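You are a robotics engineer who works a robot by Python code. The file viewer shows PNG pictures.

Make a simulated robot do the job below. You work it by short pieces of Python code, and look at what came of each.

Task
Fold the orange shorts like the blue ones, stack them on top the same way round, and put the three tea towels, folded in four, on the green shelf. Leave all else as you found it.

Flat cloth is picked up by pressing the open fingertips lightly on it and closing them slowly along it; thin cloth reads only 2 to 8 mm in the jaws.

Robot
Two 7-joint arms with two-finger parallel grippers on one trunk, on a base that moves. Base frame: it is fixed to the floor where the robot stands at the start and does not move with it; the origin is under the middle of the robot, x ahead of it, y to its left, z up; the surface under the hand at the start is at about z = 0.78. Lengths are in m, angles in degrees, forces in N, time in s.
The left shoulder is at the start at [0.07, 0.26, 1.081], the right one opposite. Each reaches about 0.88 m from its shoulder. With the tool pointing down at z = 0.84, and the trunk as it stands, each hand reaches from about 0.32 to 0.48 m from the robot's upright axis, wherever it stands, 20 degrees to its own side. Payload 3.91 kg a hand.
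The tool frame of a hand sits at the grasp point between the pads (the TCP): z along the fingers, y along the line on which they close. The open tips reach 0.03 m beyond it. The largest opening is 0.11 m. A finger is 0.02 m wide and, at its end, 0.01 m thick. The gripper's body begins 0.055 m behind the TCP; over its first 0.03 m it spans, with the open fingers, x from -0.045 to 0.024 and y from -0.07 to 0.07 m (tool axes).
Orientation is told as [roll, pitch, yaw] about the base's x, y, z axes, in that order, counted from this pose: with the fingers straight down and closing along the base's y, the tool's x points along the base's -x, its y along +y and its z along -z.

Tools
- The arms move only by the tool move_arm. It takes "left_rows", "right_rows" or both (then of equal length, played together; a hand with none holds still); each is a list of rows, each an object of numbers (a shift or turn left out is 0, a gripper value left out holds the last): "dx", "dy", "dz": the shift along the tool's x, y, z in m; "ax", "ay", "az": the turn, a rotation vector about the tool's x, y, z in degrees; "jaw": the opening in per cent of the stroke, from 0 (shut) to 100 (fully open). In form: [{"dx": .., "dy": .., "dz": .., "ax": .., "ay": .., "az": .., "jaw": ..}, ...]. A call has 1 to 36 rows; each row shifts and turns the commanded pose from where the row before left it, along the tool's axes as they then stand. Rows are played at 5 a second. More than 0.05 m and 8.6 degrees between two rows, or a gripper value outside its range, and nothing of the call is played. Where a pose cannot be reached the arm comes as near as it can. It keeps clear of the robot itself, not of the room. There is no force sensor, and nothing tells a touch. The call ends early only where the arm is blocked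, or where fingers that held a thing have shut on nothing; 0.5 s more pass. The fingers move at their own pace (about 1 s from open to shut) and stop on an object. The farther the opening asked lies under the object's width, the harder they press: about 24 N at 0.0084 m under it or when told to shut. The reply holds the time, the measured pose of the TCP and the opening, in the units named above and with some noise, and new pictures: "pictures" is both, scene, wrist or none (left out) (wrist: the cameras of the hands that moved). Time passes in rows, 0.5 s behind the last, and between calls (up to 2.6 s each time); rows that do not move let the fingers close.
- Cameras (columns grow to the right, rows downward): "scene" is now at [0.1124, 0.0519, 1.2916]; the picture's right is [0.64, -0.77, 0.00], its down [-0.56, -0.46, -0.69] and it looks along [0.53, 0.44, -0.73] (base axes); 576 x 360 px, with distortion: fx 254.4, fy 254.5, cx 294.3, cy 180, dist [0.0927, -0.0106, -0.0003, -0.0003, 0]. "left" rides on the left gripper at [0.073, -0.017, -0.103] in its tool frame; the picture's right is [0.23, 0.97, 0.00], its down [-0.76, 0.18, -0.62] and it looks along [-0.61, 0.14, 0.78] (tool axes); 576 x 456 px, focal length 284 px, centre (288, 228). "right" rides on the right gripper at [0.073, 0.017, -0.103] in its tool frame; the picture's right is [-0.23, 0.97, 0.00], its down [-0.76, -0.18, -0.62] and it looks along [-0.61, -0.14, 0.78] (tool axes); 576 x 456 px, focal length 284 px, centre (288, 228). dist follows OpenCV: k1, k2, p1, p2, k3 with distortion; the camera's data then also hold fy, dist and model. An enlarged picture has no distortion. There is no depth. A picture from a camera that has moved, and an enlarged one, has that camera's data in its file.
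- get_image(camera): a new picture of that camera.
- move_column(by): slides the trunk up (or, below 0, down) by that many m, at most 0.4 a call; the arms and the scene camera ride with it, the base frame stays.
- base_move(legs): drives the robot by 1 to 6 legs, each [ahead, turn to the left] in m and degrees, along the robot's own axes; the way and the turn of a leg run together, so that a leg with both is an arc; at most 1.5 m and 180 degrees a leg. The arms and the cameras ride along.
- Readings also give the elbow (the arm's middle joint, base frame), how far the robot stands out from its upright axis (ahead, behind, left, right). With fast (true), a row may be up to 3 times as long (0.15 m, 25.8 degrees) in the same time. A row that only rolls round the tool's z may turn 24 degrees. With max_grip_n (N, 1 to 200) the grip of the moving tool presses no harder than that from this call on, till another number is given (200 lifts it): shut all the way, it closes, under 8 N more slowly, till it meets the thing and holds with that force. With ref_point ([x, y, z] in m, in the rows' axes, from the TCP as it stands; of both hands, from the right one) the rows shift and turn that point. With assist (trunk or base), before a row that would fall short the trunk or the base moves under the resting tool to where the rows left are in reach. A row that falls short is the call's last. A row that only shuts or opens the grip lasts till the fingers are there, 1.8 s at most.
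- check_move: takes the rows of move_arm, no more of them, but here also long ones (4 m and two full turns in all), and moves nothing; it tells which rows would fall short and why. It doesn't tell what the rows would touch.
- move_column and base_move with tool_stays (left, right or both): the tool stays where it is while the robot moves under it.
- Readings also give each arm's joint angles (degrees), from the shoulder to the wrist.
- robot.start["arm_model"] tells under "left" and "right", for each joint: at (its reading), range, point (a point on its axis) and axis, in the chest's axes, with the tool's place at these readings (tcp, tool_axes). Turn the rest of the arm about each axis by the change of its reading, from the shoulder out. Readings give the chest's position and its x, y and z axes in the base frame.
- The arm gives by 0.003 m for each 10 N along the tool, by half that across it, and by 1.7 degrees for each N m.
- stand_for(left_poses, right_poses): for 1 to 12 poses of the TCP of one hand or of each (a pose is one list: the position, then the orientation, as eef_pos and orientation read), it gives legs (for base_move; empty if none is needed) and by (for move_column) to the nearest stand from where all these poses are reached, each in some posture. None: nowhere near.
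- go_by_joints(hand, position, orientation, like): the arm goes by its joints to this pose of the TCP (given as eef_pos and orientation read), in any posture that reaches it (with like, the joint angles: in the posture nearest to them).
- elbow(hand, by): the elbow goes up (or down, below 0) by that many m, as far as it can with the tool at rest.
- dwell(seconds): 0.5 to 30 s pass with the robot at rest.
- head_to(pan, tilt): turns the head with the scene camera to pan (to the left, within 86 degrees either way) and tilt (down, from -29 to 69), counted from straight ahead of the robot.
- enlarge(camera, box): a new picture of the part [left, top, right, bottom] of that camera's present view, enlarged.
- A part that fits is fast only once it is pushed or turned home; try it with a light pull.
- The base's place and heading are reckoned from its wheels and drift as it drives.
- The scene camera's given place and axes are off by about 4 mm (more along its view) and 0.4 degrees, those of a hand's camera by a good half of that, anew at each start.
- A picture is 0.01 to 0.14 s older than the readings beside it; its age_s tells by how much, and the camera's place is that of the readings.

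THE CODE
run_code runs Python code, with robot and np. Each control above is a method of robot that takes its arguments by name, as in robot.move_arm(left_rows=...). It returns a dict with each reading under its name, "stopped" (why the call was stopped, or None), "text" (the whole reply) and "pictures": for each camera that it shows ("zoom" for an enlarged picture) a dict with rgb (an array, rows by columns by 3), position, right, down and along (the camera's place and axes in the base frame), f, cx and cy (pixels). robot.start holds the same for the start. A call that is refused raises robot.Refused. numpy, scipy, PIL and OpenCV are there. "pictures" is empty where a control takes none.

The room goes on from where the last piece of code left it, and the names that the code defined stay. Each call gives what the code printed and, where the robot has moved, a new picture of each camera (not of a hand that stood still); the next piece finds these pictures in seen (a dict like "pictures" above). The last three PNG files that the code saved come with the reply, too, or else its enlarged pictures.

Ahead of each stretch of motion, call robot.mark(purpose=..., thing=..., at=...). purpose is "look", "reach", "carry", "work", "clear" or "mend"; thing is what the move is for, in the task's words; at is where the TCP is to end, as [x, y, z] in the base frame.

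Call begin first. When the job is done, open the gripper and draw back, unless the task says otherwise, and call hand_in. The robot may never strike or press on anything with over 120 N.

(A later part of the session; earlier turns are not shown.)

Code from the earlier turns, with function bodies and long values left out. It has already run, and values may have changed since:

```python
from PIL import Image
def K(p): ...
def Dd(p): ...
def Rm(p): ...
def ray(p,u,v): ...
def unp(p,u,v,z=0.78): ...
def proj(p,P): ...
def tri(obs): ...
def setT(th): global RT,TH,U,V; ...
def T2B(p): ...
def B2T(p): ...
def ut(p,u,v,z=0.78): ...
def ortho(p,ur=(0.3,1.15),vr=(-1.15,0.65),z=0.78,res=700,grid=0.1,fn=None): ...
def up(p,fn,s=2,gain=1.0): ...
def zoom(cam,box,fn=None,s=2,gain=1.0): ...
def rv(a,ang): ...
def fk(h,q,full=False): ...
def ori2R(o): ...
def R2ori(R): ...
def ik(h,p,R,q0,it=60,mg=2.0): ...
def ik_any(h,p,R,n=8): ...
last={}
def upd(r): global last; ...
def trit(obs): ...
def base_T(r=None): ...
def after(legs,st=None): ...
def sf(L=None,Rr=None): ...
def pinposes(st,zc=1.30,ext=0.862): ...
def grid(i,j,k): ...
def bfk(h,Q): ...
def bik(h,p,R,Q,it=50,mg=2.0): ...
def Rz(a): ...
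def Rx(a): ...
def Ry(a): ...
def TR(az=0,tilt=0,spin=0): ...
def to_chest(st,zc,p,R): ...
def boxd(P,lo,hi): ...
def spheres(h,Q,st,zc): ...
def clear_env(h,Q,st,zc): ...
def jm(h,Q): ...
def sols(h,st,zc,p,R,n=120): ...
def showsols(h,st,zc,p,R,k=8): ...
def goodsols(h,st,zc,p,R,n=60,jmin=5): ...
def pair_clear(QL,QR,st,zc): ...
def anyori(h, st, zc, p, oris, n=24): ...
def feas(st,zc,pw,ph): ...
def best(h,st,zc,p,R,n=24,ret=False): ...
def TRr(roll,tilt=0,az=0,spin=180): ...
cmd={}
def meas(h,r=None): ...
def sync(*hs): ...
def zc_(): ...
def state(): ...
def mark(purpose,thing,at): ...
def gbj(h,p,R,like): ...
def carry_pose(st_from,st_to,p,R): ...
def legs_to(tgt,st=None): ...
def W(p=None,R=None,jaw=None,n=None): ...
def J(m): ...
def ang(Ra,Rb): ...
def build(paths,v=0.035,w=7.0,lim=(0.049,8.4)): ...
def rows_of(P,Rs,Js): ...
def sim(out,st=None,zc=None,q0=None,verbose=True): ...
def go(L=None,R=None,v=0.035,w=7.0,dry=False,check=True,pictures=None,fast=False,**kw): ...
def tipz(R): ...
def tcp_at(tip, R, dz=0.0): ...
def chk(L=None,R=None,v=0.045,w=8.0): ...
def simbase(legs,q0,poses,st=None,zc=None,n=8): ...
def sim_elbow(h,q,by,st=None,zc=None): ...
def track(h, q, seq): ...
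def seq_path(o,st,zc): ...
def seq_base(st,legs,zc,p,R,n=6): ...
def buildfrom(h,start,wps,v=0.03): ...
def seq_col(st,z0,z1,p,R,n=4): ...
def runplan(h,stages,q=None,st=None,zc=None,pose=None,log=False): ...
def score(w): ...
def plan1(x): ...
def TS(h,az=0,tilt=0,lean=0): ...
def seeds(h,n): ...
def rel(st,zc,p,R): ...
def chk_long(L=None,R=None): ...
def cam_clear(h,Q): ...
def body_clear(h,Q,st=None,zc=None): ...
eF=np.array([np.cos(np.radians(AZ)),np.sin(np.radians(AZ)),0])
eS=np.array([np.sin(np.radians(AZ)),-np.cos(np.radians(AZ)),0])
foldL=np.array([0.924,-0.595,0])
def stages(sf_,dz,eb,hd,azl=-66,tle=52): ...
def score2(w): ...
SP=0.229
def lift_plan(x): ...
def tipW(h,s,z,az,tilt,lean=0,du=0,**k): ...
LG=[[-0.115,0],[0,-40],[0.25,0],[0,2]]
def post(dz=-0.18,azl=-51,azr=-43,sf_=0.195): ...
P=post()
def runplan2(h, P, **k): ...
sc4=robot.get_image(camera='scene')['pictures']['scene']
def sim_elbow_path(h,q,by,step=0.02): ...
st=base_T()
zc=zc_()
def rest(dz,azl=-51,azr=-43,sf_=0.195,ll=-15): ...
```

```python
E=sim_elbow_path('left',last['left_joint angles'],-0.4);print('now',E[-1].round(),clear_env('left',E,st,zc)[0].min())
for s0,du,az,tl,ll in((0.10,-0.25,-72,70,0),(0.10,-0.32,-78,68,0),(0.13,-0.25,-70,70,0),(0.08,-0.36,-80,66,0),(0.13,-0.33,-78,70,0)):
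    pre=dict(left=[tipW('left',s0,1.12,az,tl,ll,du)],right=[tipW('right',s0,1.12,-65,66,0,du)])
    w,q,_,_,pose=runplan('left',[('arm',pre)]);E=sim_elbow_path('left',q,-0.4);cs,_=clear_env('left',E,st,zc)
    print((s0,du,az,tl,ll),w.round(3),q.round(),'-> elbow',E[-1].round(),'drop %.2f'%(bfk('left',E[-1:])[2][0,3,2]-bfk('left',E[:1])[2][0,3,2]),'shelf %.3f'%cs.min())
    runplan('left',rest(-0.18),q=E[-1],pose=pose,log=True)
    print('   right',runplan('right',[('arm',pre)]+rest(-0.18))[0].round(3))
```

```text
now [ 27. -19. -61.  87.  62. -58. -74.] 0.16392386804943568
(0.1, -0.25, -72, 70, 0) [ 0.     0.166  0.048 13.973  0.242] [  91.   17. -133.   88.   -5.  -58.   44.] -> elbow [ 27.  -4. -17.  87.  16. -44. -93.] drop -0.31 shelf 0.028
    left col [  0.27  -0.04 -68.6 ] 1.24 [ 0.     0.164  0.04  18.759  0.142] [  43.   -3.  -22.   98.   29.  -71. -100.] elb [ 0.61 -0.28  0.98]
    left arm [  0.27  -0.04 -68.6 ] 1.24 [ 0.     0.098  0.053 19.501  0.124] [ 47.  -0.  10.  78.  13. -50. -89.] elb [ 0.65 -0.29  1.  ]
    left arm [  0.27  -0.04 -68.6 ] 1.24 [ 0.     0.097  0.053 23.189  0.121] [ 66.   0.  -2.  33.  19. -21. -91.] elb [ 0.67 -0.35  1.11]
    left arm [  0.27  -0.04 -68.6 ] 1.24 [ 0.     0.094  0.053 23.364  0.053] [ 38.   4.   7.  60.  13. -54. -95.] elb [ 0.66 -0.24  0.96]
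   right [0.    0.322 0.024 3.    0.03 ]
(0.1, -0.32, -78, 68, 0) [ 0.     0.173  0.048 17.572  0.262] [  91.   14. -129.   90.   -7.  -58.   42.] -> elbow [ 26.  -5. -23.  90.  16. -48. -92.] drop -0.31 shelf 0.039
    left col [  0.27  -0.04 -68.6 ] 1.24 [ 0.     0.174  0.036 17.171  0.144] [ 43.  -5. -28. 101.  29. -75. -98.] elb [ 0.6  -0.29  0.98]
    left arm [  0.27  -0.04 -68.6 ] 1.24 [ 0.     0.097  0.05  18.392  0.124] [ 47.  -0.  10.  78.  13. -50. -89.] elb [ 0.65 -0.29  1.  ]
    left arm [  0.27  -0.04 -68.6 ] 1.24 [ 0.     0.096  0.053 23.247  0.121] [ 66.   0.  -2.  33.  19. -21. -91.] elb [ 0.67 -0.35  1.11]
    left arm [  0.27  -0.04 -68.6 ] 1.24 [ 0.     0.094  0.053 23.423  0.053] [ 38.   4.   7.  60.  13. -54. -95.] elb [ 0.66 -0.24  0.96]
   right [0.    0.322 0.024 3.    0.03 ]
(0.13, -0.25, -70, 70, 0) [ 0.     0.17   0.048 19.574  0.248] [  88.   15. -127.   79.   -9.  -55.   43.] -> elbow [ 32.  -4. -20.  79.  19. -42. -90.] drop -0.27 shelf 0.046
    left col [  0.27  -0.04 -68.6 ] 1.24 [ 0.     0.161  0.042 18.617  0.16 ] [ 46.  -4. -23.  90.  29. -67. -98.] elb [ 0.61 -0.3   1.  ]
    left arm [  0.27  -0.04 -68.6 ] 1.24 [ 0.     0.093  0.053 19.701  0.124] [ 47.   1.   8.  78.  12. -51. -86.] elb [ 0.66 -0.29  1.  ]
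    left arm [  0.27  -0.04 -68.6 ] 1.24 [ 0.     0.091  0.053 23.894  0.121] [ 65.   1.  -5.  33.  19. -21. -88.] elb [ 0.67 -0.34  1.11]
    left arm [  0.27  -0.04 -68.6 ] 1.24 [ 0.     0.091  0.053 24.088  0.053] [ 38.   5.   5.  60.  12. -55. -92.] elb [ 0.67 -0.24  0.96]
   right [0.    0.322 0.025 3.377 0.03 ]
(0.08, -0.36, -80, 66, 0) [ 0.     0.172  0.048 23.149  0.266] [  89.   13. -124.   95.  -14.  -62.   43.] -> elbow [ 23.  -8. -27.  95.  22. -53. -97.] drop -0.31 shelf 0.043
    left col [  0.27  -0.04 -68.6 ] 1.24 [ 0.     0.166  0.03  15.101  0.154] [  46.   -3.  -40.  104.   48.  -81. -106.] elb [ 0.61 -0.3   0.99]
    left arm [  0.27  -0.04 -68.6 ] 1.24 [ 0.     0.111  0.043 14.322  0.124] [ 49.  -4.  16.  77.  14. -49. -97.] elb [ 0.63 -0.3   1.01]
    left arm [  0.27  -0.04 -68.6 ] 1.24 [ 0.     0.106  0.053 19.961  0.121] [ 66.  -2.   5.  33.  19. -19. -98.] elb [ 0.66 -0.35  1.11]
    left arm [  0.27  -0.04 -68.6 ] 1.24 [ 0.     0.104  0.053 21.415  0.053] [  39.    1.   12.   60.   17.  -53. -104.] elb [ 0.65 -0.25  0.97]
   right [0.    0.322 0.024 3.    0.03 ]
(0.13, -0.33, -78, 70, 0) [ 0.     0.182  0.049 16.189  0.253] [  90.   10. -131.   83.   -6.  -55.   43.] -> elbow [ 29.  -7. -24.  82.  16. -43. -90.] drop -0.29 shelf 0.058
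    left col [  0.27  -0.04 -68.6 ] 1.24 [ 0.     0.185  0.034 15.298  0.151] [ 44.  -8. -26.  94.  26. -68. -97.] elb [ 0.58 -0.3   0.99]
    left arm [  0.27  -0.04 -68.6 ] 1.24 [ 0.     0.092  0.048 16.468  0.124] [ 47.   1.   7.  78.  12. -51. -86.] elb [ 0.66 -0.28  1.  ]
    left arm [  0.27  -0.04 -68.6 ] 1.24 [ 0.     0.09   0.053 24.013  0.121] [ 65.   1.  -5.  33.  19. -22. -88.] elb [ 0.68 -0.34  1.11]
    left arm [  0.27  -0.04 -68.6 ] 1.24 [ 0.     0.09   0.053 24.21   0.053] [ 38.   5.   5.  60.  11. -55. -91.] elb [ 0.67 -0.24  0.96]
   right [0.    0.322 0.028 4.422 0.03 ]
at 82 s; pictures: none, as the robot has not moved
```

```python
pre=dict(left=[tipW('left',0.13,1.12,-78,70,0,-0.33)],right=[tipW('right',0.13,1.12,-65,66,0,-0.33)])
mark('carry','orange shorts',pre['left'][0]['p'])
go(pre['left'],pre['right'],v=0.03);state()
E=sim_elbow_path('left',last['left_joint angles'],-0.4);cs,_=clear_env('left',E,base_T(),zc_());drop=bfk('left',E[-1:])[2][0,3,2]-bfk('left',E[:1])[2][0,3,2];print(cs.min(),drop,E[-1].round())
assert cs.min()>0.035
upd(robot.elbow(hand='left',by=float(drop)));state()
for h in('left','right'):runplan(h,rest(-0.18),log=True)
```

```text
t 84.9 base [  0.274  -0.043 -68.6  ] zc 1.419 head [4.9, 55.0]
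  left [ 0.5976 -0.6986  1.1301] dir [ 0.2  -0.92 -0.34] y [ 0.07 -0.34  0.94] open 0.0072 q [  89.   10. -129.   83.   -6.  -56.   41.] elb [ 0.72 -0.35  1.4 ] shelf 0.235 err [0.  0.3 0.5]
  right [ 0.3648 -0.7172  1.1316] dir [ 0.38 -0.83 -0.41] y [-0.17  0.37 -0.91] open 0.0101 q [ 34.  24. -52. 104.  22. -62. -56.] elb [ 0.01 -0.45  1.14] shelf 0.549 err [1.  0.3 0.2]
0.058418756392367516 -0.28834951206321635 [ 29.  -8. -23.  83.  16. -43. -92.]
t 87.7 base [  0.274  -0.043 -68.6  ] zc 1.419 head [4.9, 55.0]
  left [ 0.5979 -0.6982  1.1297] dir [ 0.19 -0.92 -0.34] y [ 0.07 -0.33  0.94] open 0.0072 q [ 31.  -3. -30.  83.  17. -44. -83.] elb [ 0.59 -0.23  1.11] shelf 0.167 err [0.3 0.7 0.1]
  right [ 0.3649 -0.7169  1.1316] dir [ 0.38 -0.83 -0.41] y [-0.17  0.37 -0.91] open 0.0101 q [ 34.  24. -52. 104.  22. -62. -56.] elb [ 0.01 -0.45  1.14] shelf 0.549 err [1.1 0.5 0.2]
    left col [  0.27  -0.04 -68.6 ] 1.24 [ 0.     0.163  0.043 18.511  0.154] [ 45.  -4. -29.  94.  21. -69. -88.] elb [ 0.6  -0.3   0.99]
    left arm [  0.27  -0.04 -68.6 ] 1.24 [ 0.     0.08   0.053 19.863  0.124] [ 46.   5.   3.  78.  11. -51. -79.] elb [ 0.68 -0.27  1.  ]
    left arm [  0.27  -0.04 -68.6 ] 1.24 [ 0.     0.077  0.053 25.644  0.121] [ 65.   3. -11.  33.  18. -23. -82.] elb [ 0.68 -0.34  1.11]
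    left arm [  0.27  -0.04 -68.6 ] 1.24 [ 0.     0.081  0.053 25.885  0.053] [ 38.   8.   1.  61.   8. -55. -84.] elb [ 0.68 -0.23  0.96]
    right col [  0.27  -0.04 -68.6 ] 1.24 [ 0.     0.549  0.048 28.469  0.129] [ 40.   8. -21. 115.  -6. -87. -63.] elb [ 0.12 -0.46  0.97]
    right arm [  0.27  -0.04 -68.6 ] 1.24 [ 0.     0.334  0.049 11.1    0.138] [ 58. -12. -48.  65.  -0. -48. -54.] elb [ 0.27 -0.46  1.06]
    right arm [  0.27  -0.04 -68.6 ] 1.24 [0.    0.358 0.053 5.659 0.132] [ 70. -17. -44.  27.  -1. -17. -54.] elb [ 0.31 -0.47  1.14]
    right arm [  0.27  -0.04 -68.6 ] 1.24 [0.    0.322 0.028 4.484 0.03 ] [ 44. -19. -54.  42.   6. -35. -58.] elb [ 0.29 -0.39  1.  ]
at 88 s; pictures: scene, right, left
```

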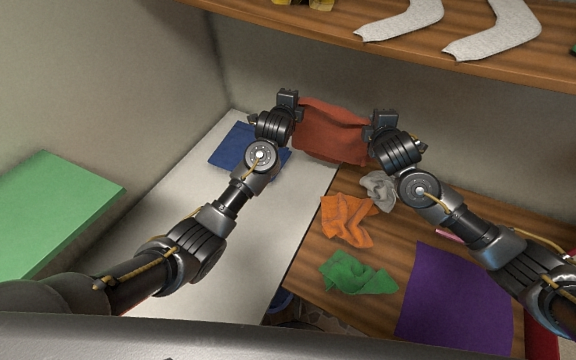

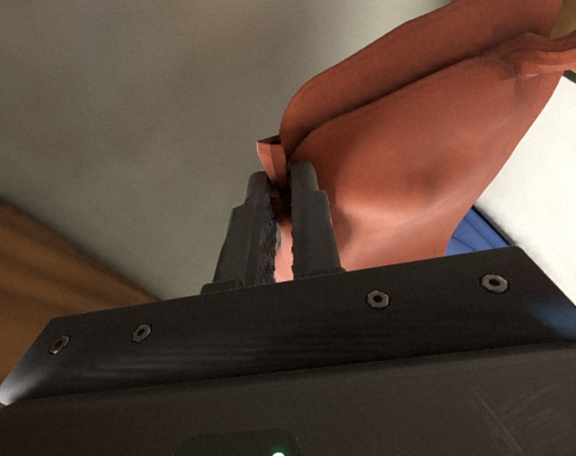

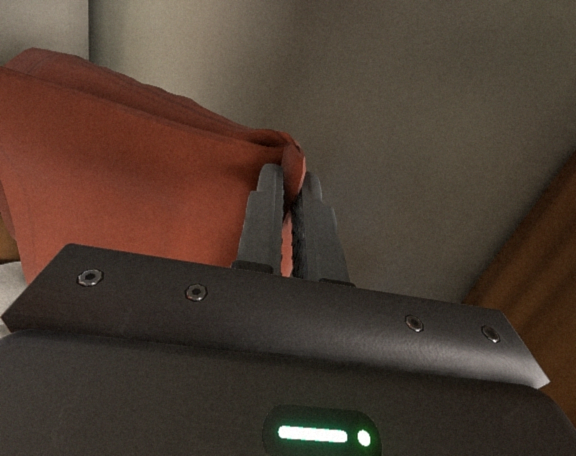

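```python
mark('carry','orange shorts',[0.91,-0.64,1.1])
upd(robot.move_column(by=-0.18,tool_stays='both'))
upd(robot.head_to(pan=17,tilt=40))
sc5=last['pictures']['scene'];ortho(sc5,ur=(0.55,1.1),vr=(-0.98,-0.45),z=0.806,res=1400,grid=0.05,fn='o1.png')
mid=dict(left=[tipW('left',0.07,1.095,-53,72,-15)],right=[tipW('right',0.07,1.095,-45,72)])
w=runplan('left',[('arm',mid)],log=True)[0];assert w[1]>0.03
go(mid['left'],mid['right'],v=0.035)
ser=[]
for k in range(8):
    r=robot.get_image(camera='scene');ser.append((r.get('clock'),r['pictures']['scene']))
print([s[0] for s in ser],last['clock']);state()
Image.fromarray(np.vstack([np.hstack([s[1]['rgb'][90:250,200:380] for s in ser[i:i+4]]) for i in(0,4)])).resize((1440,640),Image.LANCZOS).save('z1.png')
za=zoom('scene',[200,90,400,260],'z2.png',2,1.3)
```

```text
left arm [  0.27  -0.04 -68.6 ] 1.24 [ 0.     0.071  0.053 19.717  0.12 ] [ 45.   4.   8.  83.   6. -55. -81.] elb [ 0.67 -0.27  0.99]
[None, None, None, None, None, None, None, None] 94.5
t 94.5 base [  0.274  -0.043 -68.6  ] zc 1.238 head [16.9, 40.0]
  left [ 0.9149 -0.6409  1.1025] dir [ 0.5  -0.81 -0.3 ] y [ 0.38 -0.1   0.92] open 0.0074 q [ 45.   4.   8.  84.   5. -56. -80.] elb [ 0.68 -0.27  0.99] shelf 0.071 err [ 0.3  1.4 -0.9]
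  right [ 0.6843 -0.6607  1.1039] dir [ 0.67 -0.67 -0.31] y [-0.22  0.22 -0.95] open 0.0099 q [ 58. -12. -52.  70.   4. -54. -53.] elb [ 0.27 -0.46  1.06] shelf 0.314 err [2.7 1.3 0.2]
at 95 s; pictures: scene, right, left, o1.png, z1.png, z2.png
```

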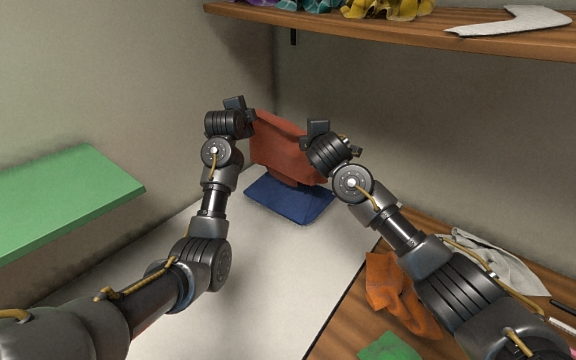

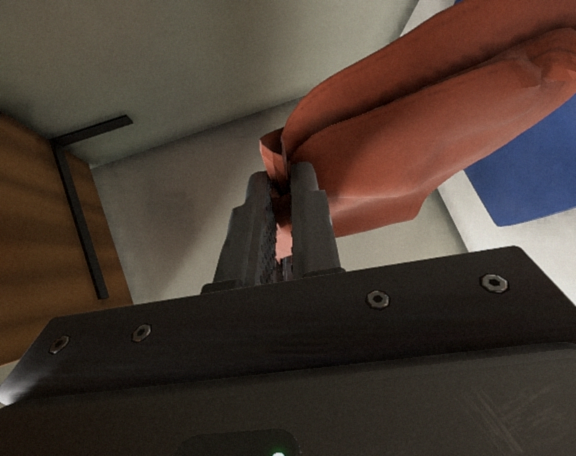

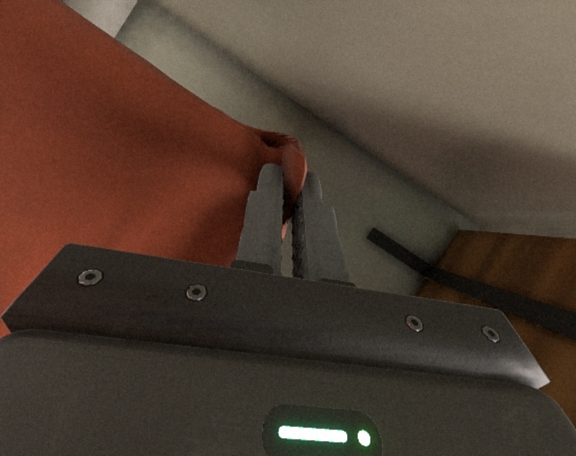

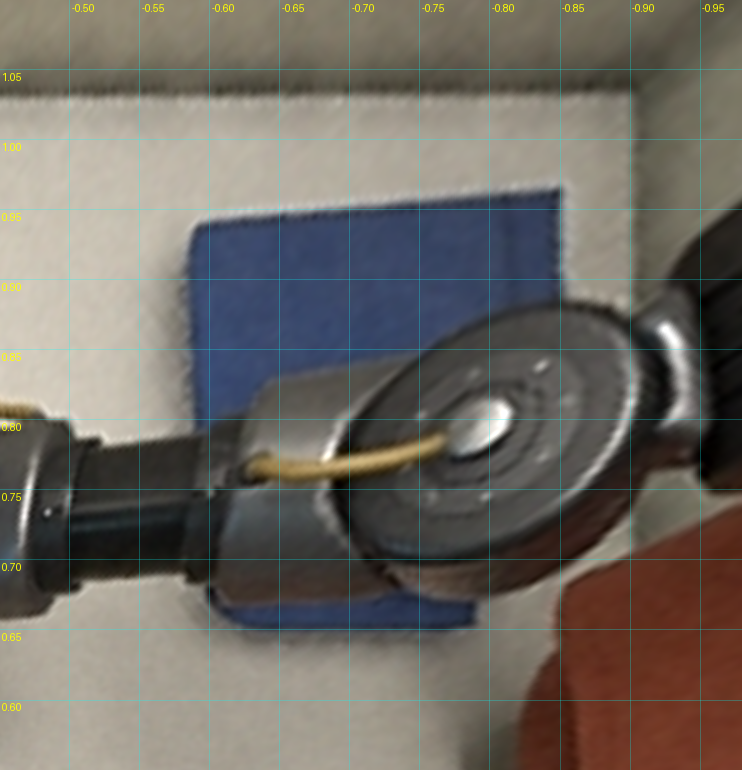

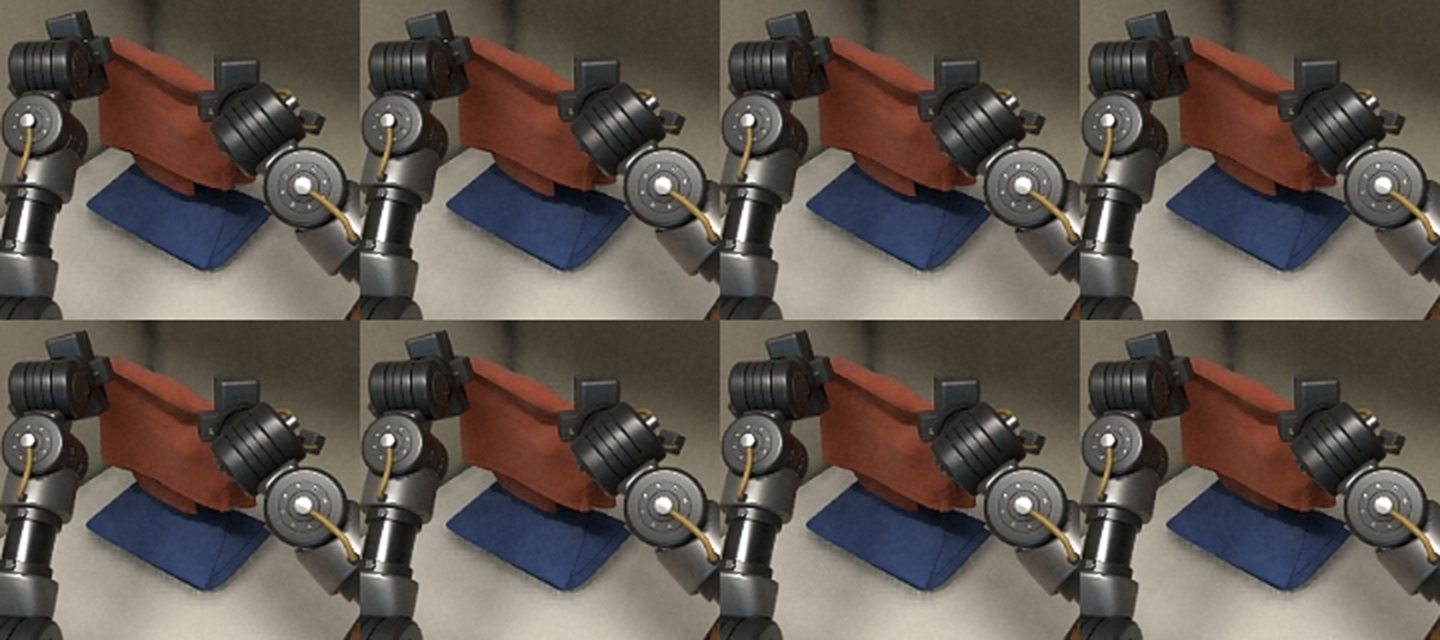

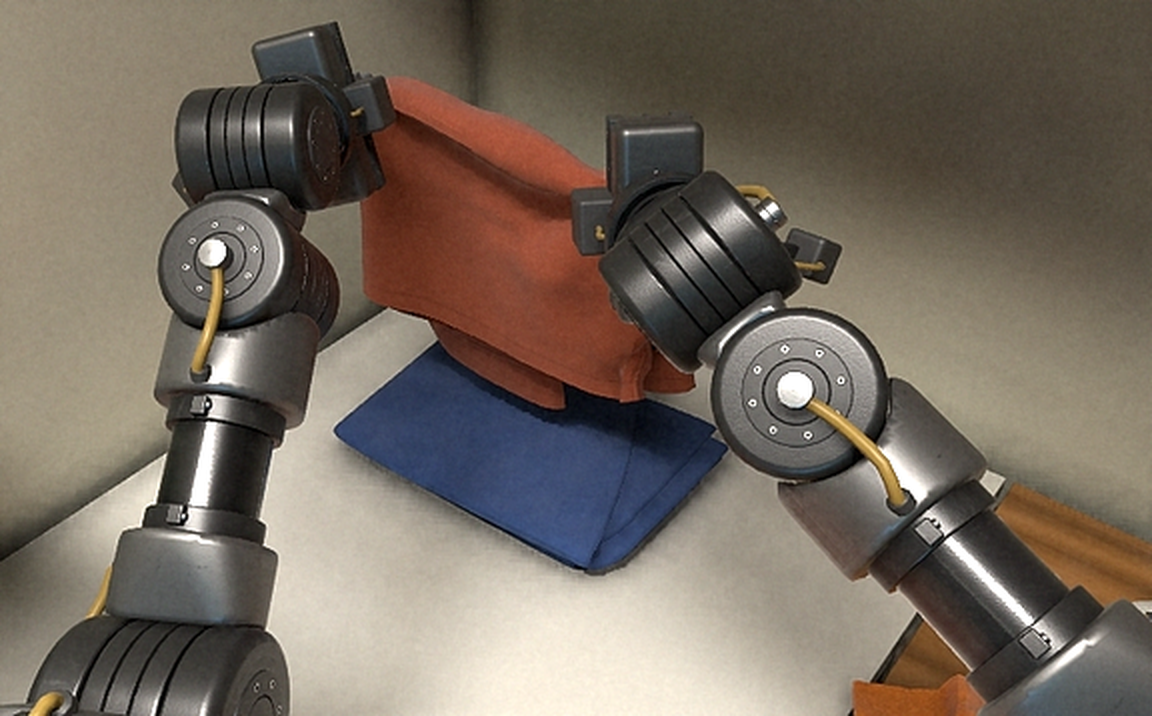

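```python
za=zoom('scene',[240,100,340,220],'z1.png',2,1.5)
pr_=robot.get_image(camera='right')['pictures']['right'];up(pr_,'z2.png',2,1.3)
pl_=robot.get_image(camera='left')['pictures']['left'];up(pl_,'z3.png',2,1.5)
```

```text
at 97 s; pictures: z1.png, z2.png, z3.png
```

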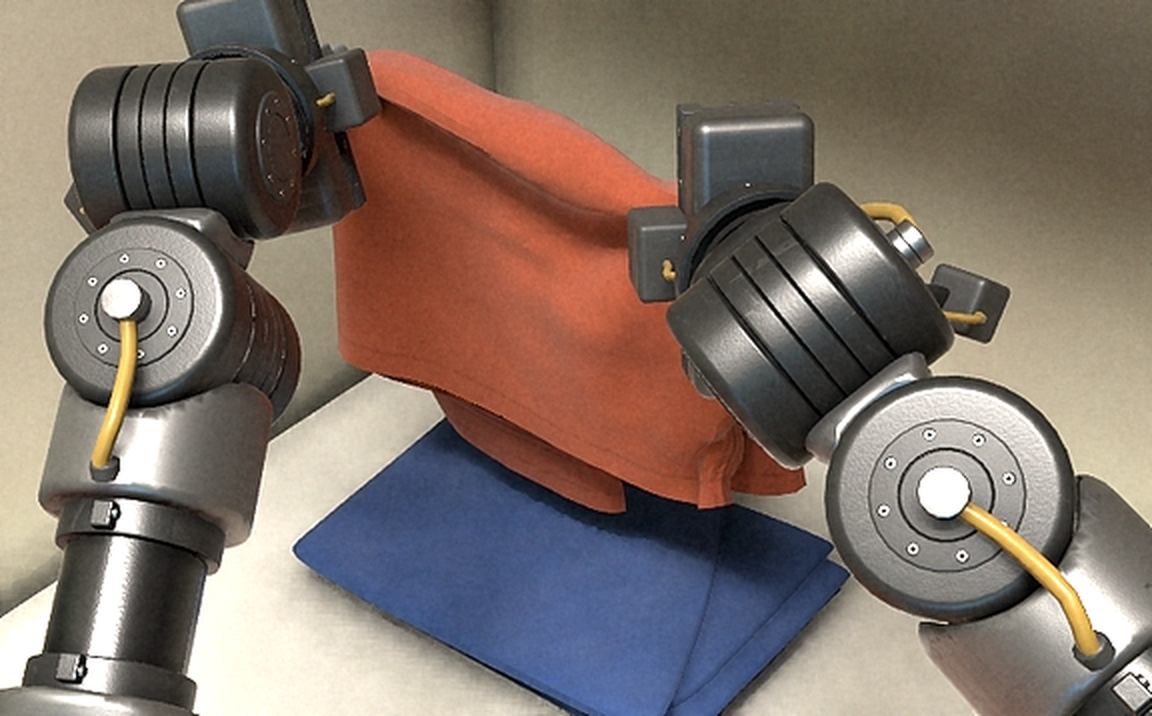

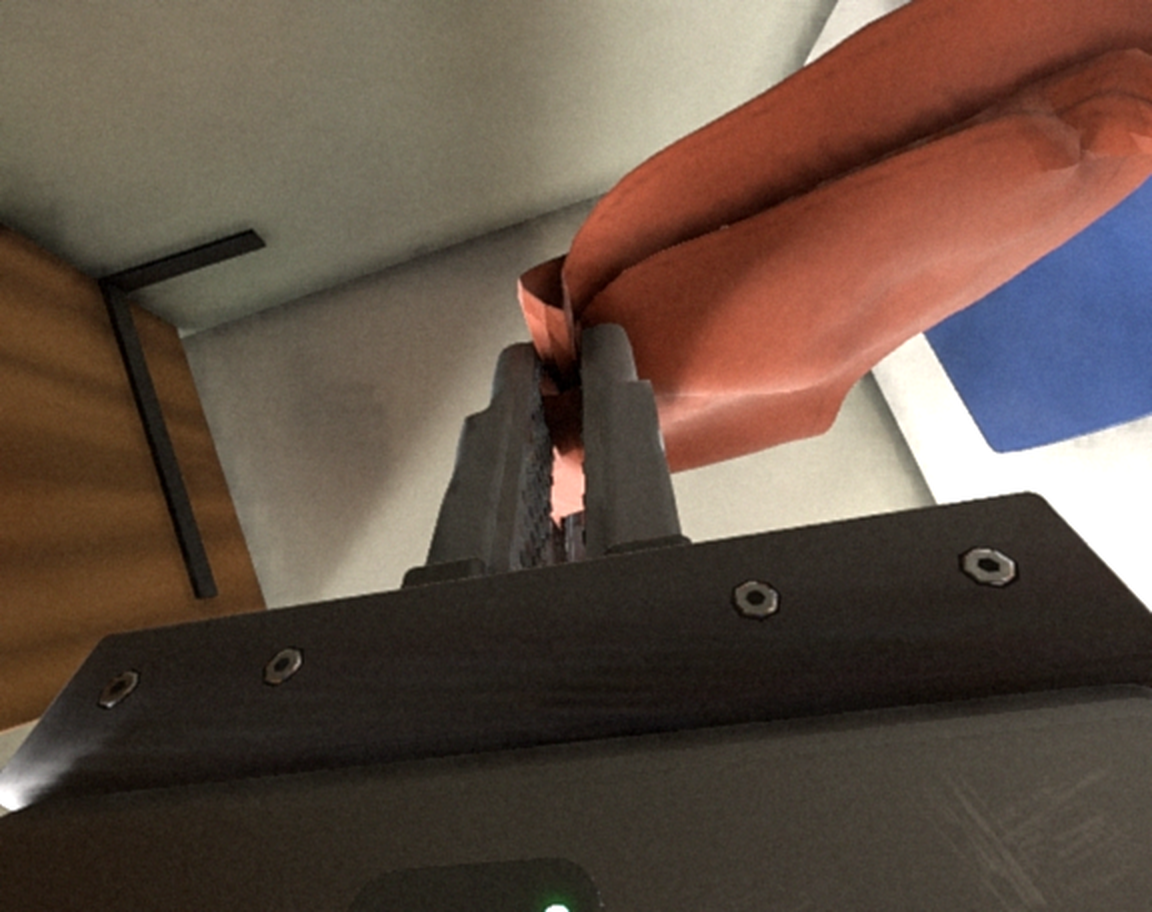

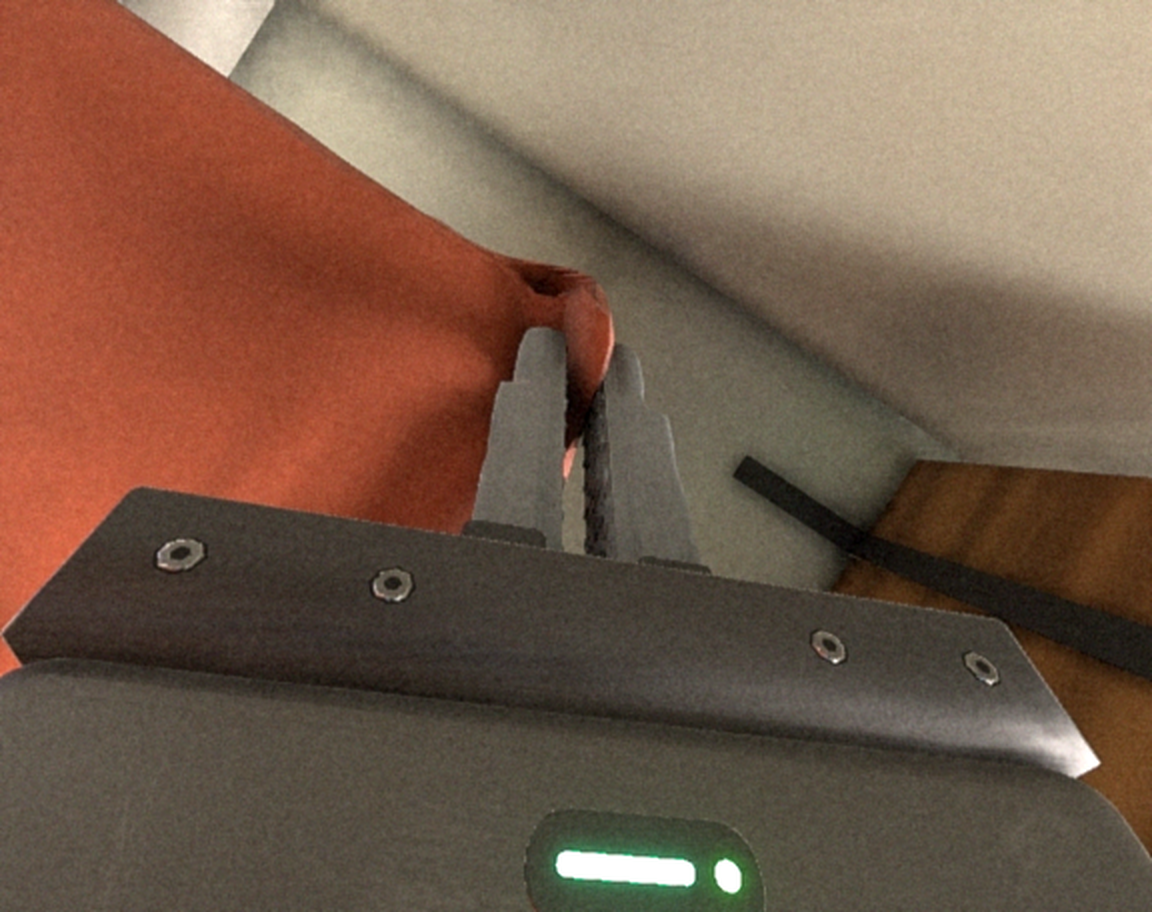

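```python
print('inner hem',trit([(za,345/2,360/2),(pr_,830/2,432/2)]))
def onv(p,u_,v_,vv):
    o=B2T(p['position']);d=B2T(ray(p,u_,v_));return (o+d*(vv-o[1])/d[1]).round(3)
for vv in(-0.67,-0.69,-0.71,-0.73):print(vv,onv(za,625/2,512/2,vv),onv(za,455/2,430/2,vv),onv(za,803/2,488/2,vv),onv(za,712/2,506/2,vv))
print('blue',ut(za,294/2,550/2,0.806),ut(za,850/2,573/2,0.798))
# 2-D chain model of the hanging waist part
def chain(S,Z,L=0.25,damp=0.8,n=12,T=None,mu=0.6):
    dt=0.002;tt=np.arange(len(S))*0.2;T=T or tt[-1]+0.8;ts=np.arange(0,T,dt)
    s=np.interp(ts,tt,S);z=np.interp(ts,tt,Z)
    def filt(x):
        y=x.copy()
        for _ in range(2):
            for i in range(1,len(y)):y[i]=y[i-1]+(y[i]-y[i-1])*dt/0.07
        return y
    s=filt(s);z=filt(z);l=L/n;X=np.c_[np.full(n+1,s[0]),z[0]-np.arange(n+1)*l];Vv=np.zeros_like(X);log=[];land=None
    for i in range(len(ts)):
        Vv[:,1]-=9.81*dt;Vv*=1-damp*dt;P=X+Vv*dt
        for it in range(12):
            P[0]=s[i],z[i]
            for par in(0,1):
                a=np.arange(par,n,2);d=P[a+1]-P[a];ln=np.linalg.norm(d,axis=1,keepdims=True);c=d*(ln-l)/ln*0.5;P[a]+=c;P[a+1]-=c
        P[0]=s[i],z[i];pen=np.maximum(0.808-P[:,1],0);P[:,1]+=pen;dx=P[:,0]-X[:,0];P[:,0]-=np.sign(dx)*np.minimum(np.abs(dx),mu*pen)
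        if land is None and pen[-1]>0: land=(round(ts[i],2),round(P[-1,0],3),round(s[i],3))
        Vv=(P-X)/dt;X=P;log.append(X[-1,0])
    return land,round(max(log),3),X[-1].round(3)
for name,S,Z in(('A',[0.07,0.11,0.152,0.194,0.165,0.13,0.095,0.06,0.035,0.025],[1.095,1.092,1.088,1.08,1.04,1.005,0.97,0.935,0.89,0.845]),
                ('B',[0.07,0.10,0.148,0.194,0.17,0.14,0.11,0.08,0.05,0.03],[1.095,1.09,1.085,1.075,1.033,0.995,0.957,0.92,0.88,0.84]),
                ('C',[0.07,0.132,0.194,0.17,0.14,0.11,0.08,0.05,0.03],[1.095,1.088,1.07,1.02,0.98,0.945,0.91,0.875,0.84]),
                ('D',[0.07,0.132,0.194,0.14,0.09,0.05,0.03],[1.095,1.088,1.07,0.99,0.92,0.865,0.835])):
    print(name,[chain(S,Z,damp=d) for d in(0.8,2.0)])
```

```text
inner hem (array([ 0.9249, -0.6416,  0.9199]), [[np.float64(0.8), np.float64(5.0)], [np.float64(-4.9), np.float64(0.3)]])
-0.67 [ 0.737 -0.67   0.891] [ 0.866 -0.67   0.886] [ 0.626 -0.67   0.967] [ 0.679 -0.67   0.927]
-0.69 [ 0.752 -0.69   0.869] [ 0.887 -0.69   0.863] [ 0.637 -0.69   0.948] [ 0.692 -0.69   0.906]
-0.71 [ 0.767 -0.71   0.847] [ 0.907 -0.71   0.841] [ 0.648 -0.71   0.929] [ 0.705 -0.71   0.885]
-0.73 [ 0.782 -0.73   0.824] [ 0.927 -0.73   0.819] [ 0.659 -0.73   0.91 ] [ 0.718 -0.73   0.864]
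blue [ 0.9352 -0.5892  0.806 ] [ 0.6555 -0.7957  0.798 ]
A [((np.float64(0.9), np.float64(0.24), np.float64(0.168)), np.float64(0.241), array([0.194, 0.808])), ((np.float64(0.87), np.float64(0.225), np.float64(0.172)), np.float64(0.228), array([0.219, 0.808]))]
B [((np.float64(0.84), np.float64(0.237), np.float64(0.177)), np.float64(0.241), array([0.234, 0.808])), ((np.float64(0.82), np.float64(0.214), np.float64(0.179)), np.float64(0.222), array([0.207, 0.808]))]
C [((np.float64(0.57), np.float64(0.198), np.float64(0.179)), np.float64(0.227), array([0.202, 0.808])), ((np.float64(0.57), np.float64(0.178), np.float64(0.179)), np.float64(0.205), array([0.205, 0.808]))]
D [((np.float64(0.54), np.float64(0.178), np.float64(0.172)), np.float64(0.208), array([0.207, 0.808])), ((np.float64(0.54), np.float64(0.163), np.float64(0.172)), np.float64(0.185), array([0.178, 0.808]))]
at 97 s; pictures: none, as the robot has not moved
```

```python
def layW(S,Z):
    L=[];Rr=[]
    for s,z in zip(S[1:],Z[1:]):
        f=np.clip((z-0.82)/0.2,0,1);fs=np.clip((s-0.025)/0.17,0,1)
        L.append(tipW('left',s,z,-54,46+(78-46)*min(f,1)*(0.8+0.2*fs),-15*(1-fs)*(z>1.05),n=1));Rr.append(tipW('right',s,z,-44,56+(79-56)*f*(0.7+0.3*fs),n=1))
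    return dict(left=L,right=Rr)
S=[0.07,0.105,0.15,0.195,0.195,0.187,0.158,0.127,0.096,0.066,0.042,0.028];Z=[1.095,1.095,1.092,1.08,1.035,0.99,0.958,0.927,0.897,0.868,0.843,0.828]
print('waist',[chain(S,Z,damp=d) for d in(0.8,2.0)]);print('legs',[chain(S,Z,L=0.178,damp=d) for d in(0.8,2.0)])
lw=layW(S,Z)
for dz in(-0.05,-0.08,-0.11):
    print(dz)
    for h in('left','right'):runplan(h,[('col',dz),('arm',lw)],log=True)
```

```text
waist [((np.float64(0.84), np.float64(0.236), np.float64(0.192)), np.float64(0.244), array([0.233, 0.808])), ((np.float64(0.83), np.float64(0.217), np.float64(0.192)), np.float64(0.228), array([0.226, 0.808]))]
legs [((np.float64(1.17), np.float64(0.167), np.float64(0.179)), np.float64(0.225), array([0.142, 0.808])), ((np.float64(1.17), np.float64(0.178), np.float64(0.179)), np.float64(0.222), array([0.172, 0.808]))]
-0.05
    left col [  0.27  -0.04 -68.6 ] 1.19 [ 0.     0.072  0.053 27.401  0.12 ] [ 49.   5.   6.  85.   7. -62. -81.] elb [ 0.69 -0.28  0.97]
    left arm [  0.27  -0.04 -68.6 ] 1.19 [ 0.     0.076  0.053 27.191  0.055] [ 37.   9.   2.  70.   3. -61. -84.] elb [ 0.69 -0.23  0.91]
    right col [  0.27  -0.04 -68.6 ] 1.19 [0.    0.315 0.053 9.802 0.193] [ 61. -13. -48.  71.  -0. -58. -53.] elb [ 0.28 -0.47  1.03]
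    right arm [  0.27  -0.04 -68.6 ] 1.19 [0.    0.319 0.034 4.141 0.037] [ 46. -16. -55.  54.   5. -45. -56.] elb [ 0.27 -0.41  0.95]
-0.08
    left col [  0.27  -0.04 -68.6 ] 1.16 [ 0.     0.074  0.053 27.532  0.113] [ 52.   6.   5.  85.   8. -65. -81.] elb [ 0.69 -0.29  0.95]
    left arm [  0.27  -0.04 -68.6 ] 1.16 [ 0.     0.079  0.053 27.854  0.047] [ 39.   9.   2.  73.   3. -66. -84.] elb [ 0.69 -0.23  0.89]
    right col [  0.27  -0.04 -68.6 ] 1.16 [0.    0.315 0.053 8.597 0.177] [ 64. -14. -44.  71.  -3. -61. -53.] elb [ 0.29 -0.47  1.02]
    right arm [  0.27  -0.04 -68.6 ] 1.16 [0.    0.319 0.036 5.612 0.037] [ 47. -15. -53.  58.   4. -50. -56.] elb [ 0.27 -0.41  0.93]
-0.11
    left col [  0.27  -0.04 -68.6 ] 1.13 [ 0.     0.075  0.053 27.651  0.101] [ 56.   6.   4.  85.   8. -68. -81.] elb [ 0.7  -0.3   0.94]
    left arm [  0.27  -0.04 -68.6 ] 1.13 [ 0.     0.083  0.053 28.406  0.025] [ 40.   9.   2.  76.   3. -70. -84.] elb [ 0.7  -0.24  0.86]
    right col [  0.27  -0.04 -68.6 ] 1.13 [0.    0.315 0.053 7.259 0.163] [ 66. -16. -41.  71.  -5. -63. -53.] elb [ 0.29 -0.47  1.  ]
    right arm [  0.27  -0.04 -68.6 ] 1.13 [0.    0.319 0.039 6.093 0.037] [ 48. -15. -51.  62.   2. -54. -56.] elb [ 0.27 -0.42  0.9 ]
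at 97 s; pictures: none, as the robot has not moved
```

```python
V_={'E':([0.07,0.105,0.15,0.198,0.195,0.16,0.125,0.09,0.06,0.04,0.028],[1.095,1.095,1.092,1.075,0.985,0.945,0.915,0.885,0.86,0.84,0.828]),
'F':([0.07,0.10,0.149,0.198,0.198,0.19,0.158,0.125,0.092,0.062,0.04,0.028],[1.095,1.09,1.085,1.075,1.026,0.978,0.945,0.915,0.885,0.86,0.84,0.828]),
'G':([0.07,0.134,0.198,0.198,0.185,0.15,0.115,0.085,0.058,0.04,0.028],[1.095,1.092,1.08,1.02,0.965,0.93,0.90,0.875,0.855,0.84,0.828])}
for k,(S,Z) in V_.items():
    print(k,'waist',[chain(S,Z,damp=d) for d in(0.8,)],'legs',[chain(S,Z,L=0.178,damp=d) for d in(0.8,)])
```

```text
E waist [((np.float64(0.75), np.float64(0.212), np.float64(0.19)), np.float64(0.233), array([0.232, 0.808]))] legs [((np.float64(0.97), np.float64(0.216), np.float64(0.184)), np.float64(0.231), array([0.202, 0.808]))]
F waist [((np.float64(0.8), np.float64(0.229), np.float64(0.194)), np.float64(0.242), array([0.233, 0.808]))] legs [((np.float64(1.11), np.float64(0.18), np.float64(0.188)), np.float64(0.234), array([0.172, 0.808]))]
G waist [((np.float64(0.6), np.float64(0.219), np.float64(0.192)), np.float64(0.244), array([0.233, 0.808]))] legs [((np.float64(0.87), np.float64(0.209), np.float64(0.188)), np.float64(0.266), array([0.172, 0.808]))]
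at 97 s; pictures: none, as the robot has not moved
```

```python
foldL=np.array([0.921,-0.594,0])
mark('carry','orange shorts',[0.90,-0.61,0.86])
upd(robot.move_column(by=-0.08,tool_stays='both'));state()
S,Z=V_['E'];S=[0.07,0.105,0.15,0.196,0.193,0.16,0.125,0.09,0.062,0.042];Z=[1.095,1.095,1.092,1.075,0.985,0.945,0.915,0.885,0.862,0.845]
lw=layW(S,Z)
o=build(lw,lim=(0.148,25));rows={h:rows_of(*o[h]) for h in o};print(len(rows['left']));sim(o)
print(robot.check_move(left_rows=rows['left'],right_rows=rows['right'])['text'])
```

```text
t 99.0 base [  0.274  -0.043 -68.6  ] zc 1.161 head [16.9, 40.0]
  left [ 0.9146 -0.6411  1.1036] dir [ 0.5  -0.81 -0.3 ] y [ 0.38 -0.1   0.92] open 0.0074 q [ 52.   5.   6.  86.   7. -65. -81.] elb [ 0.69 -0.29  0.95] shelf 0.085 err [-0.1  1.2  0.2]
  right [ 0.6841 -0.6611  1.104 ] dir [ 0.67 -0.67 -0.31] y [-0.22  0.22 -0.95] open 0.0099 q [ 63. -15. -44.  71.  -2. -61. -54.] elb [ 0.29 -0.47  1.02] shelf 0.314 err [2.5 0.9 0.3]
9
 sim left ikerr 0.0002 shelf 0.081 tab 0.055 body 0.053 jm 27 qend [ 40.   9.   1.  73.   5. -64. -84.]
 sim right ikerr 0.0002 shelf 0.315 tab 0.051 body 0.038 jm 5 qend [ 48. -15. -51.  59.   3. -49. -57.]
 sim pair min 0.117 at 5/10, after start 0.117
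every row is in reach
at 99 s; pictures: scene
```

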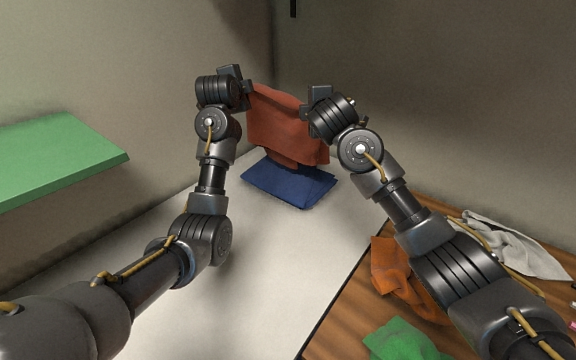

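```python
t0=last['clock']
go(lw['left'],lw['right'],fast=True);print(last['clock']-t0);state()
za=zoom('scene',[225,125,355,225],'z1.png',2,1.5)
ortho(za,ur=(0.55,1.1),vr=(-0.98,-0.45),z=0.82,res=1400,grid=0.05,fn='o1.png')
```

```text
3.200000000000003
t 102.2 base [  0.274  -0.043 -68.6  ] zc 1.158 head [16.9, 40.0]
  left [ 0.9117 -0.618   0.8637] dir [ 0.44 -0.62 -0.65] y [ 0.38 -0.52  0.76] open 0.007 q [ 40.   9.   1.  73.   4. -65. -83.] elb [ 0.69 -0.24  0.89] shelf 0.143 err [0.3 0.7 0.4]
  right [ 0.6794 -0.6348  0.8595] dir [ 0.61 -0.59 -0.53] y [-0.38  0.36 -0.85] open 0.0099 q [ 48. -15. -52.  60.   4. -50. -57.] elb [ 0.27 -0.42  0.93] shelf 0.323 err [ 1.   0.5 -0.3]
at 102 s; pictures: scene, right, left, z1.png, o1.png
```

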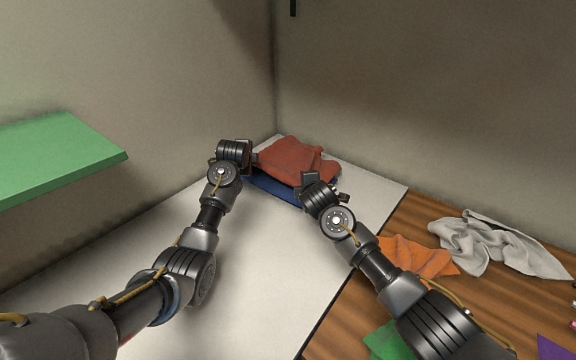

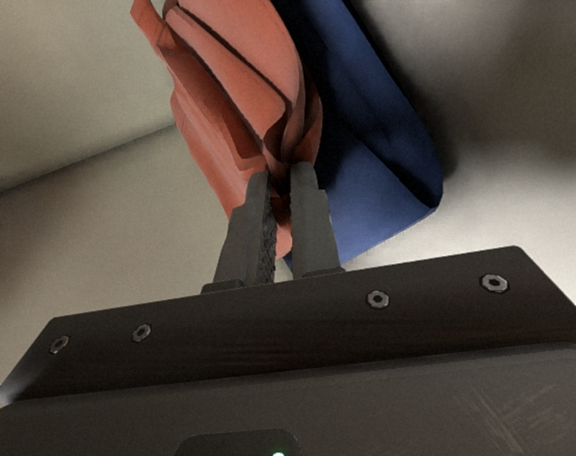

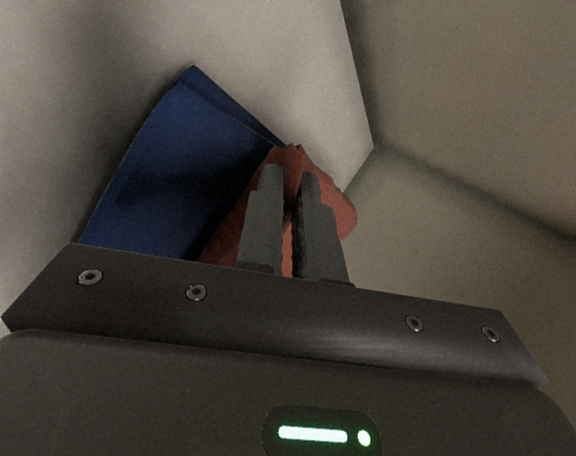

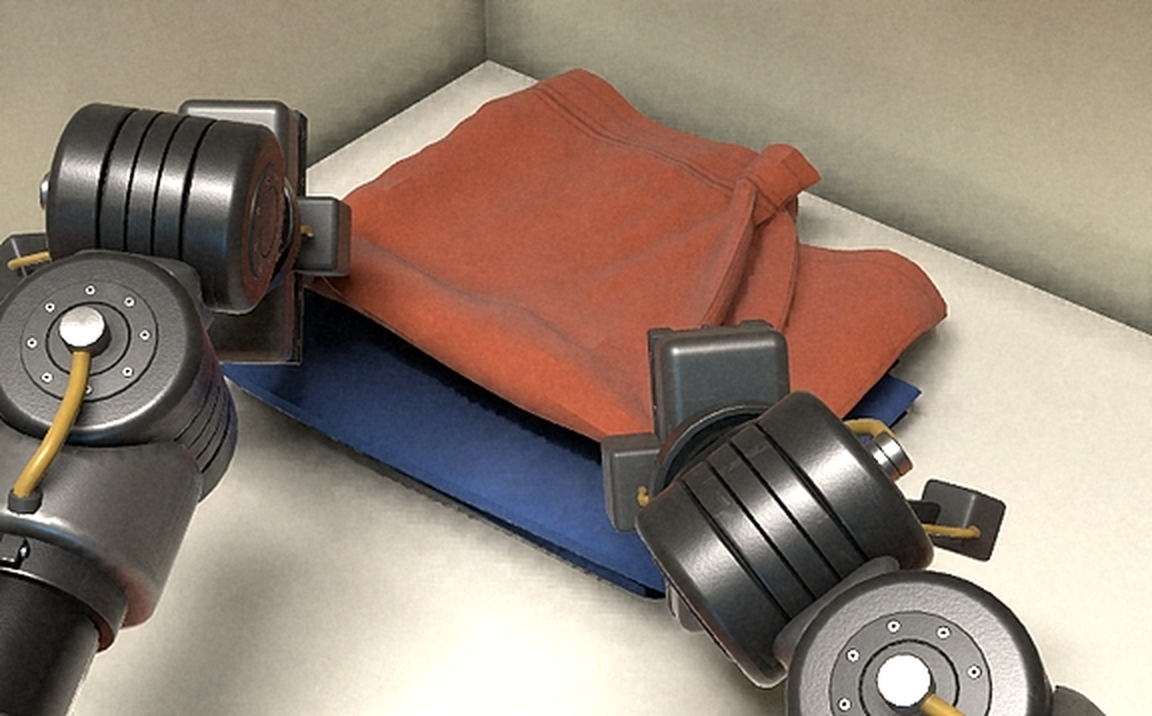

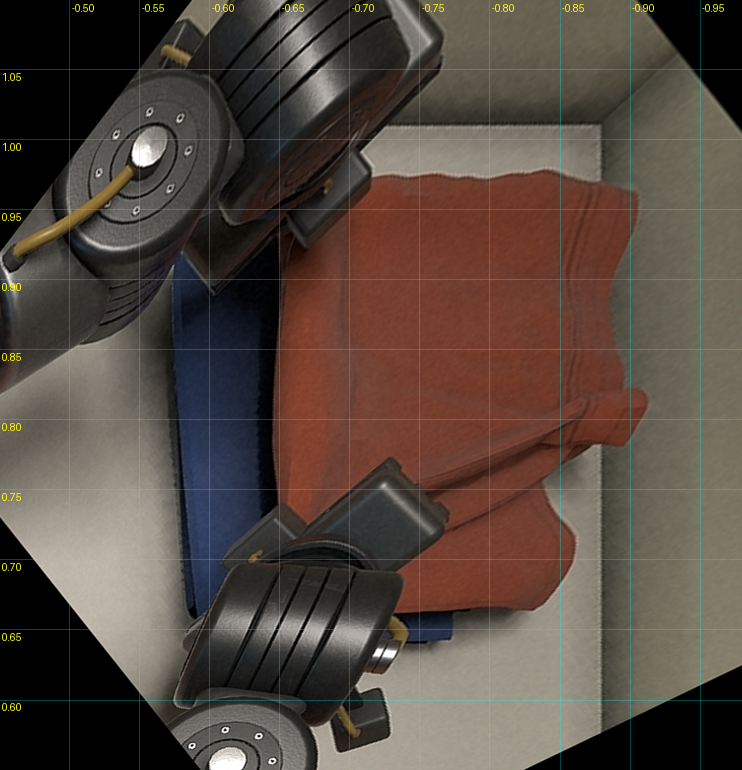

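```python
mark('carry','orange shorts',[0.905,-0.595,0.85])
a=tipW('left',0.016,0.831,-60,50,n=4);b=tipW('right',0.016,0.831,-48,57,n=4)
go([a],[b]);state()
mark('clear','orange shorts',[0.84,-0.50,0.93])
def back(w,d,dz,**k): return W(w['p']-w['R'][:,2]*d+[0,0,dz],w['R'],**k)
pl=[back(a,0.002,0.002,jaw=J(0.032),n=2),back(a,0.05,-0.008,n=3),back(a,0.11,0.0,n=3)];pr=[back(b,0.002,0.002,jaw=J(0.034),n=2),back(b,0.05,-0.004,n=3),back(b,0.11,0.0,n=3)]
o=go(pl,pr,dry=True)
go(pl,pr);state()
za=zoom('scene',[225,120,355,220],'z1.png',2,1.5)
```

```text
t 103.6 base [  0.274  -0.043 -68.6  ] zc 1.158 head [16.9, 40.0]
  left [ 0.9114 -0.5908  0.8489] dir [ 0.39 -0.66 -0.64] y [ 0.33 -0.55  0.77] open 0.007 q [ 35.   7.  11.  79.  -6. -65. -88.] elb [ 0.68 -0.22  0.87] shelf 0.143 err [-0.   0.6 -0.1]
  right [ 0.6785 -0.6081  0.8464] dir [ 0.56 -0.62 -0.54] y [-0.36  0.4  -0.84] open 0.0099 q [ 46. -15. -58.  61.  12. -54. -56.] elb [ 0.27 -0.41  0.92] shelf 0.303 err [0.6 0.4 0.2]
rows 8
 sim left ikerr 0.0001 shelf 0.074 tab 0.008 body 0.053 jm 25 qend [ 31.   2.  18. 105. -12. -85. -89.]
 sim right ikerr 0.0003 shelf 0.294 tab 0.039 body 0.034 jm 7 qend [ 45.  -6. -67.  92.  21. -77. -58.]
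 sim pair min 0.132 at 0/9, after start 0.134
check: every row is in reach
t 106.3 base [  0.274  -0.043 -68.6  ] zc 1.158 head [16.9, 40.0]
  left [ 0.87   -0.5178  0.9201] dir [ 0.38 -0.67 -0.64] y [ 0.32 -0.55  0.77] open 0.0319 q [ 31.   1.  19. 105. -14. -85. -88.] elb [ 0.64 -0.21  0.85] shelf 0.073 err [0.7 0.6 0.4]
  right [ 0.6168 -0.539   0.9061] dir [ 0.56 -0.62 -0.54] y [-0.36  0.4  -0.84] open 0.0338 q [ 45.  -6. -68.  92.  21. -77. -57.] elb [ 0.22 -0.43  0.9 ] shelf 0.296 err [ 0.6  0.9 -0.1]
at 106 s; pictures: scene, right, left, z1.png
```

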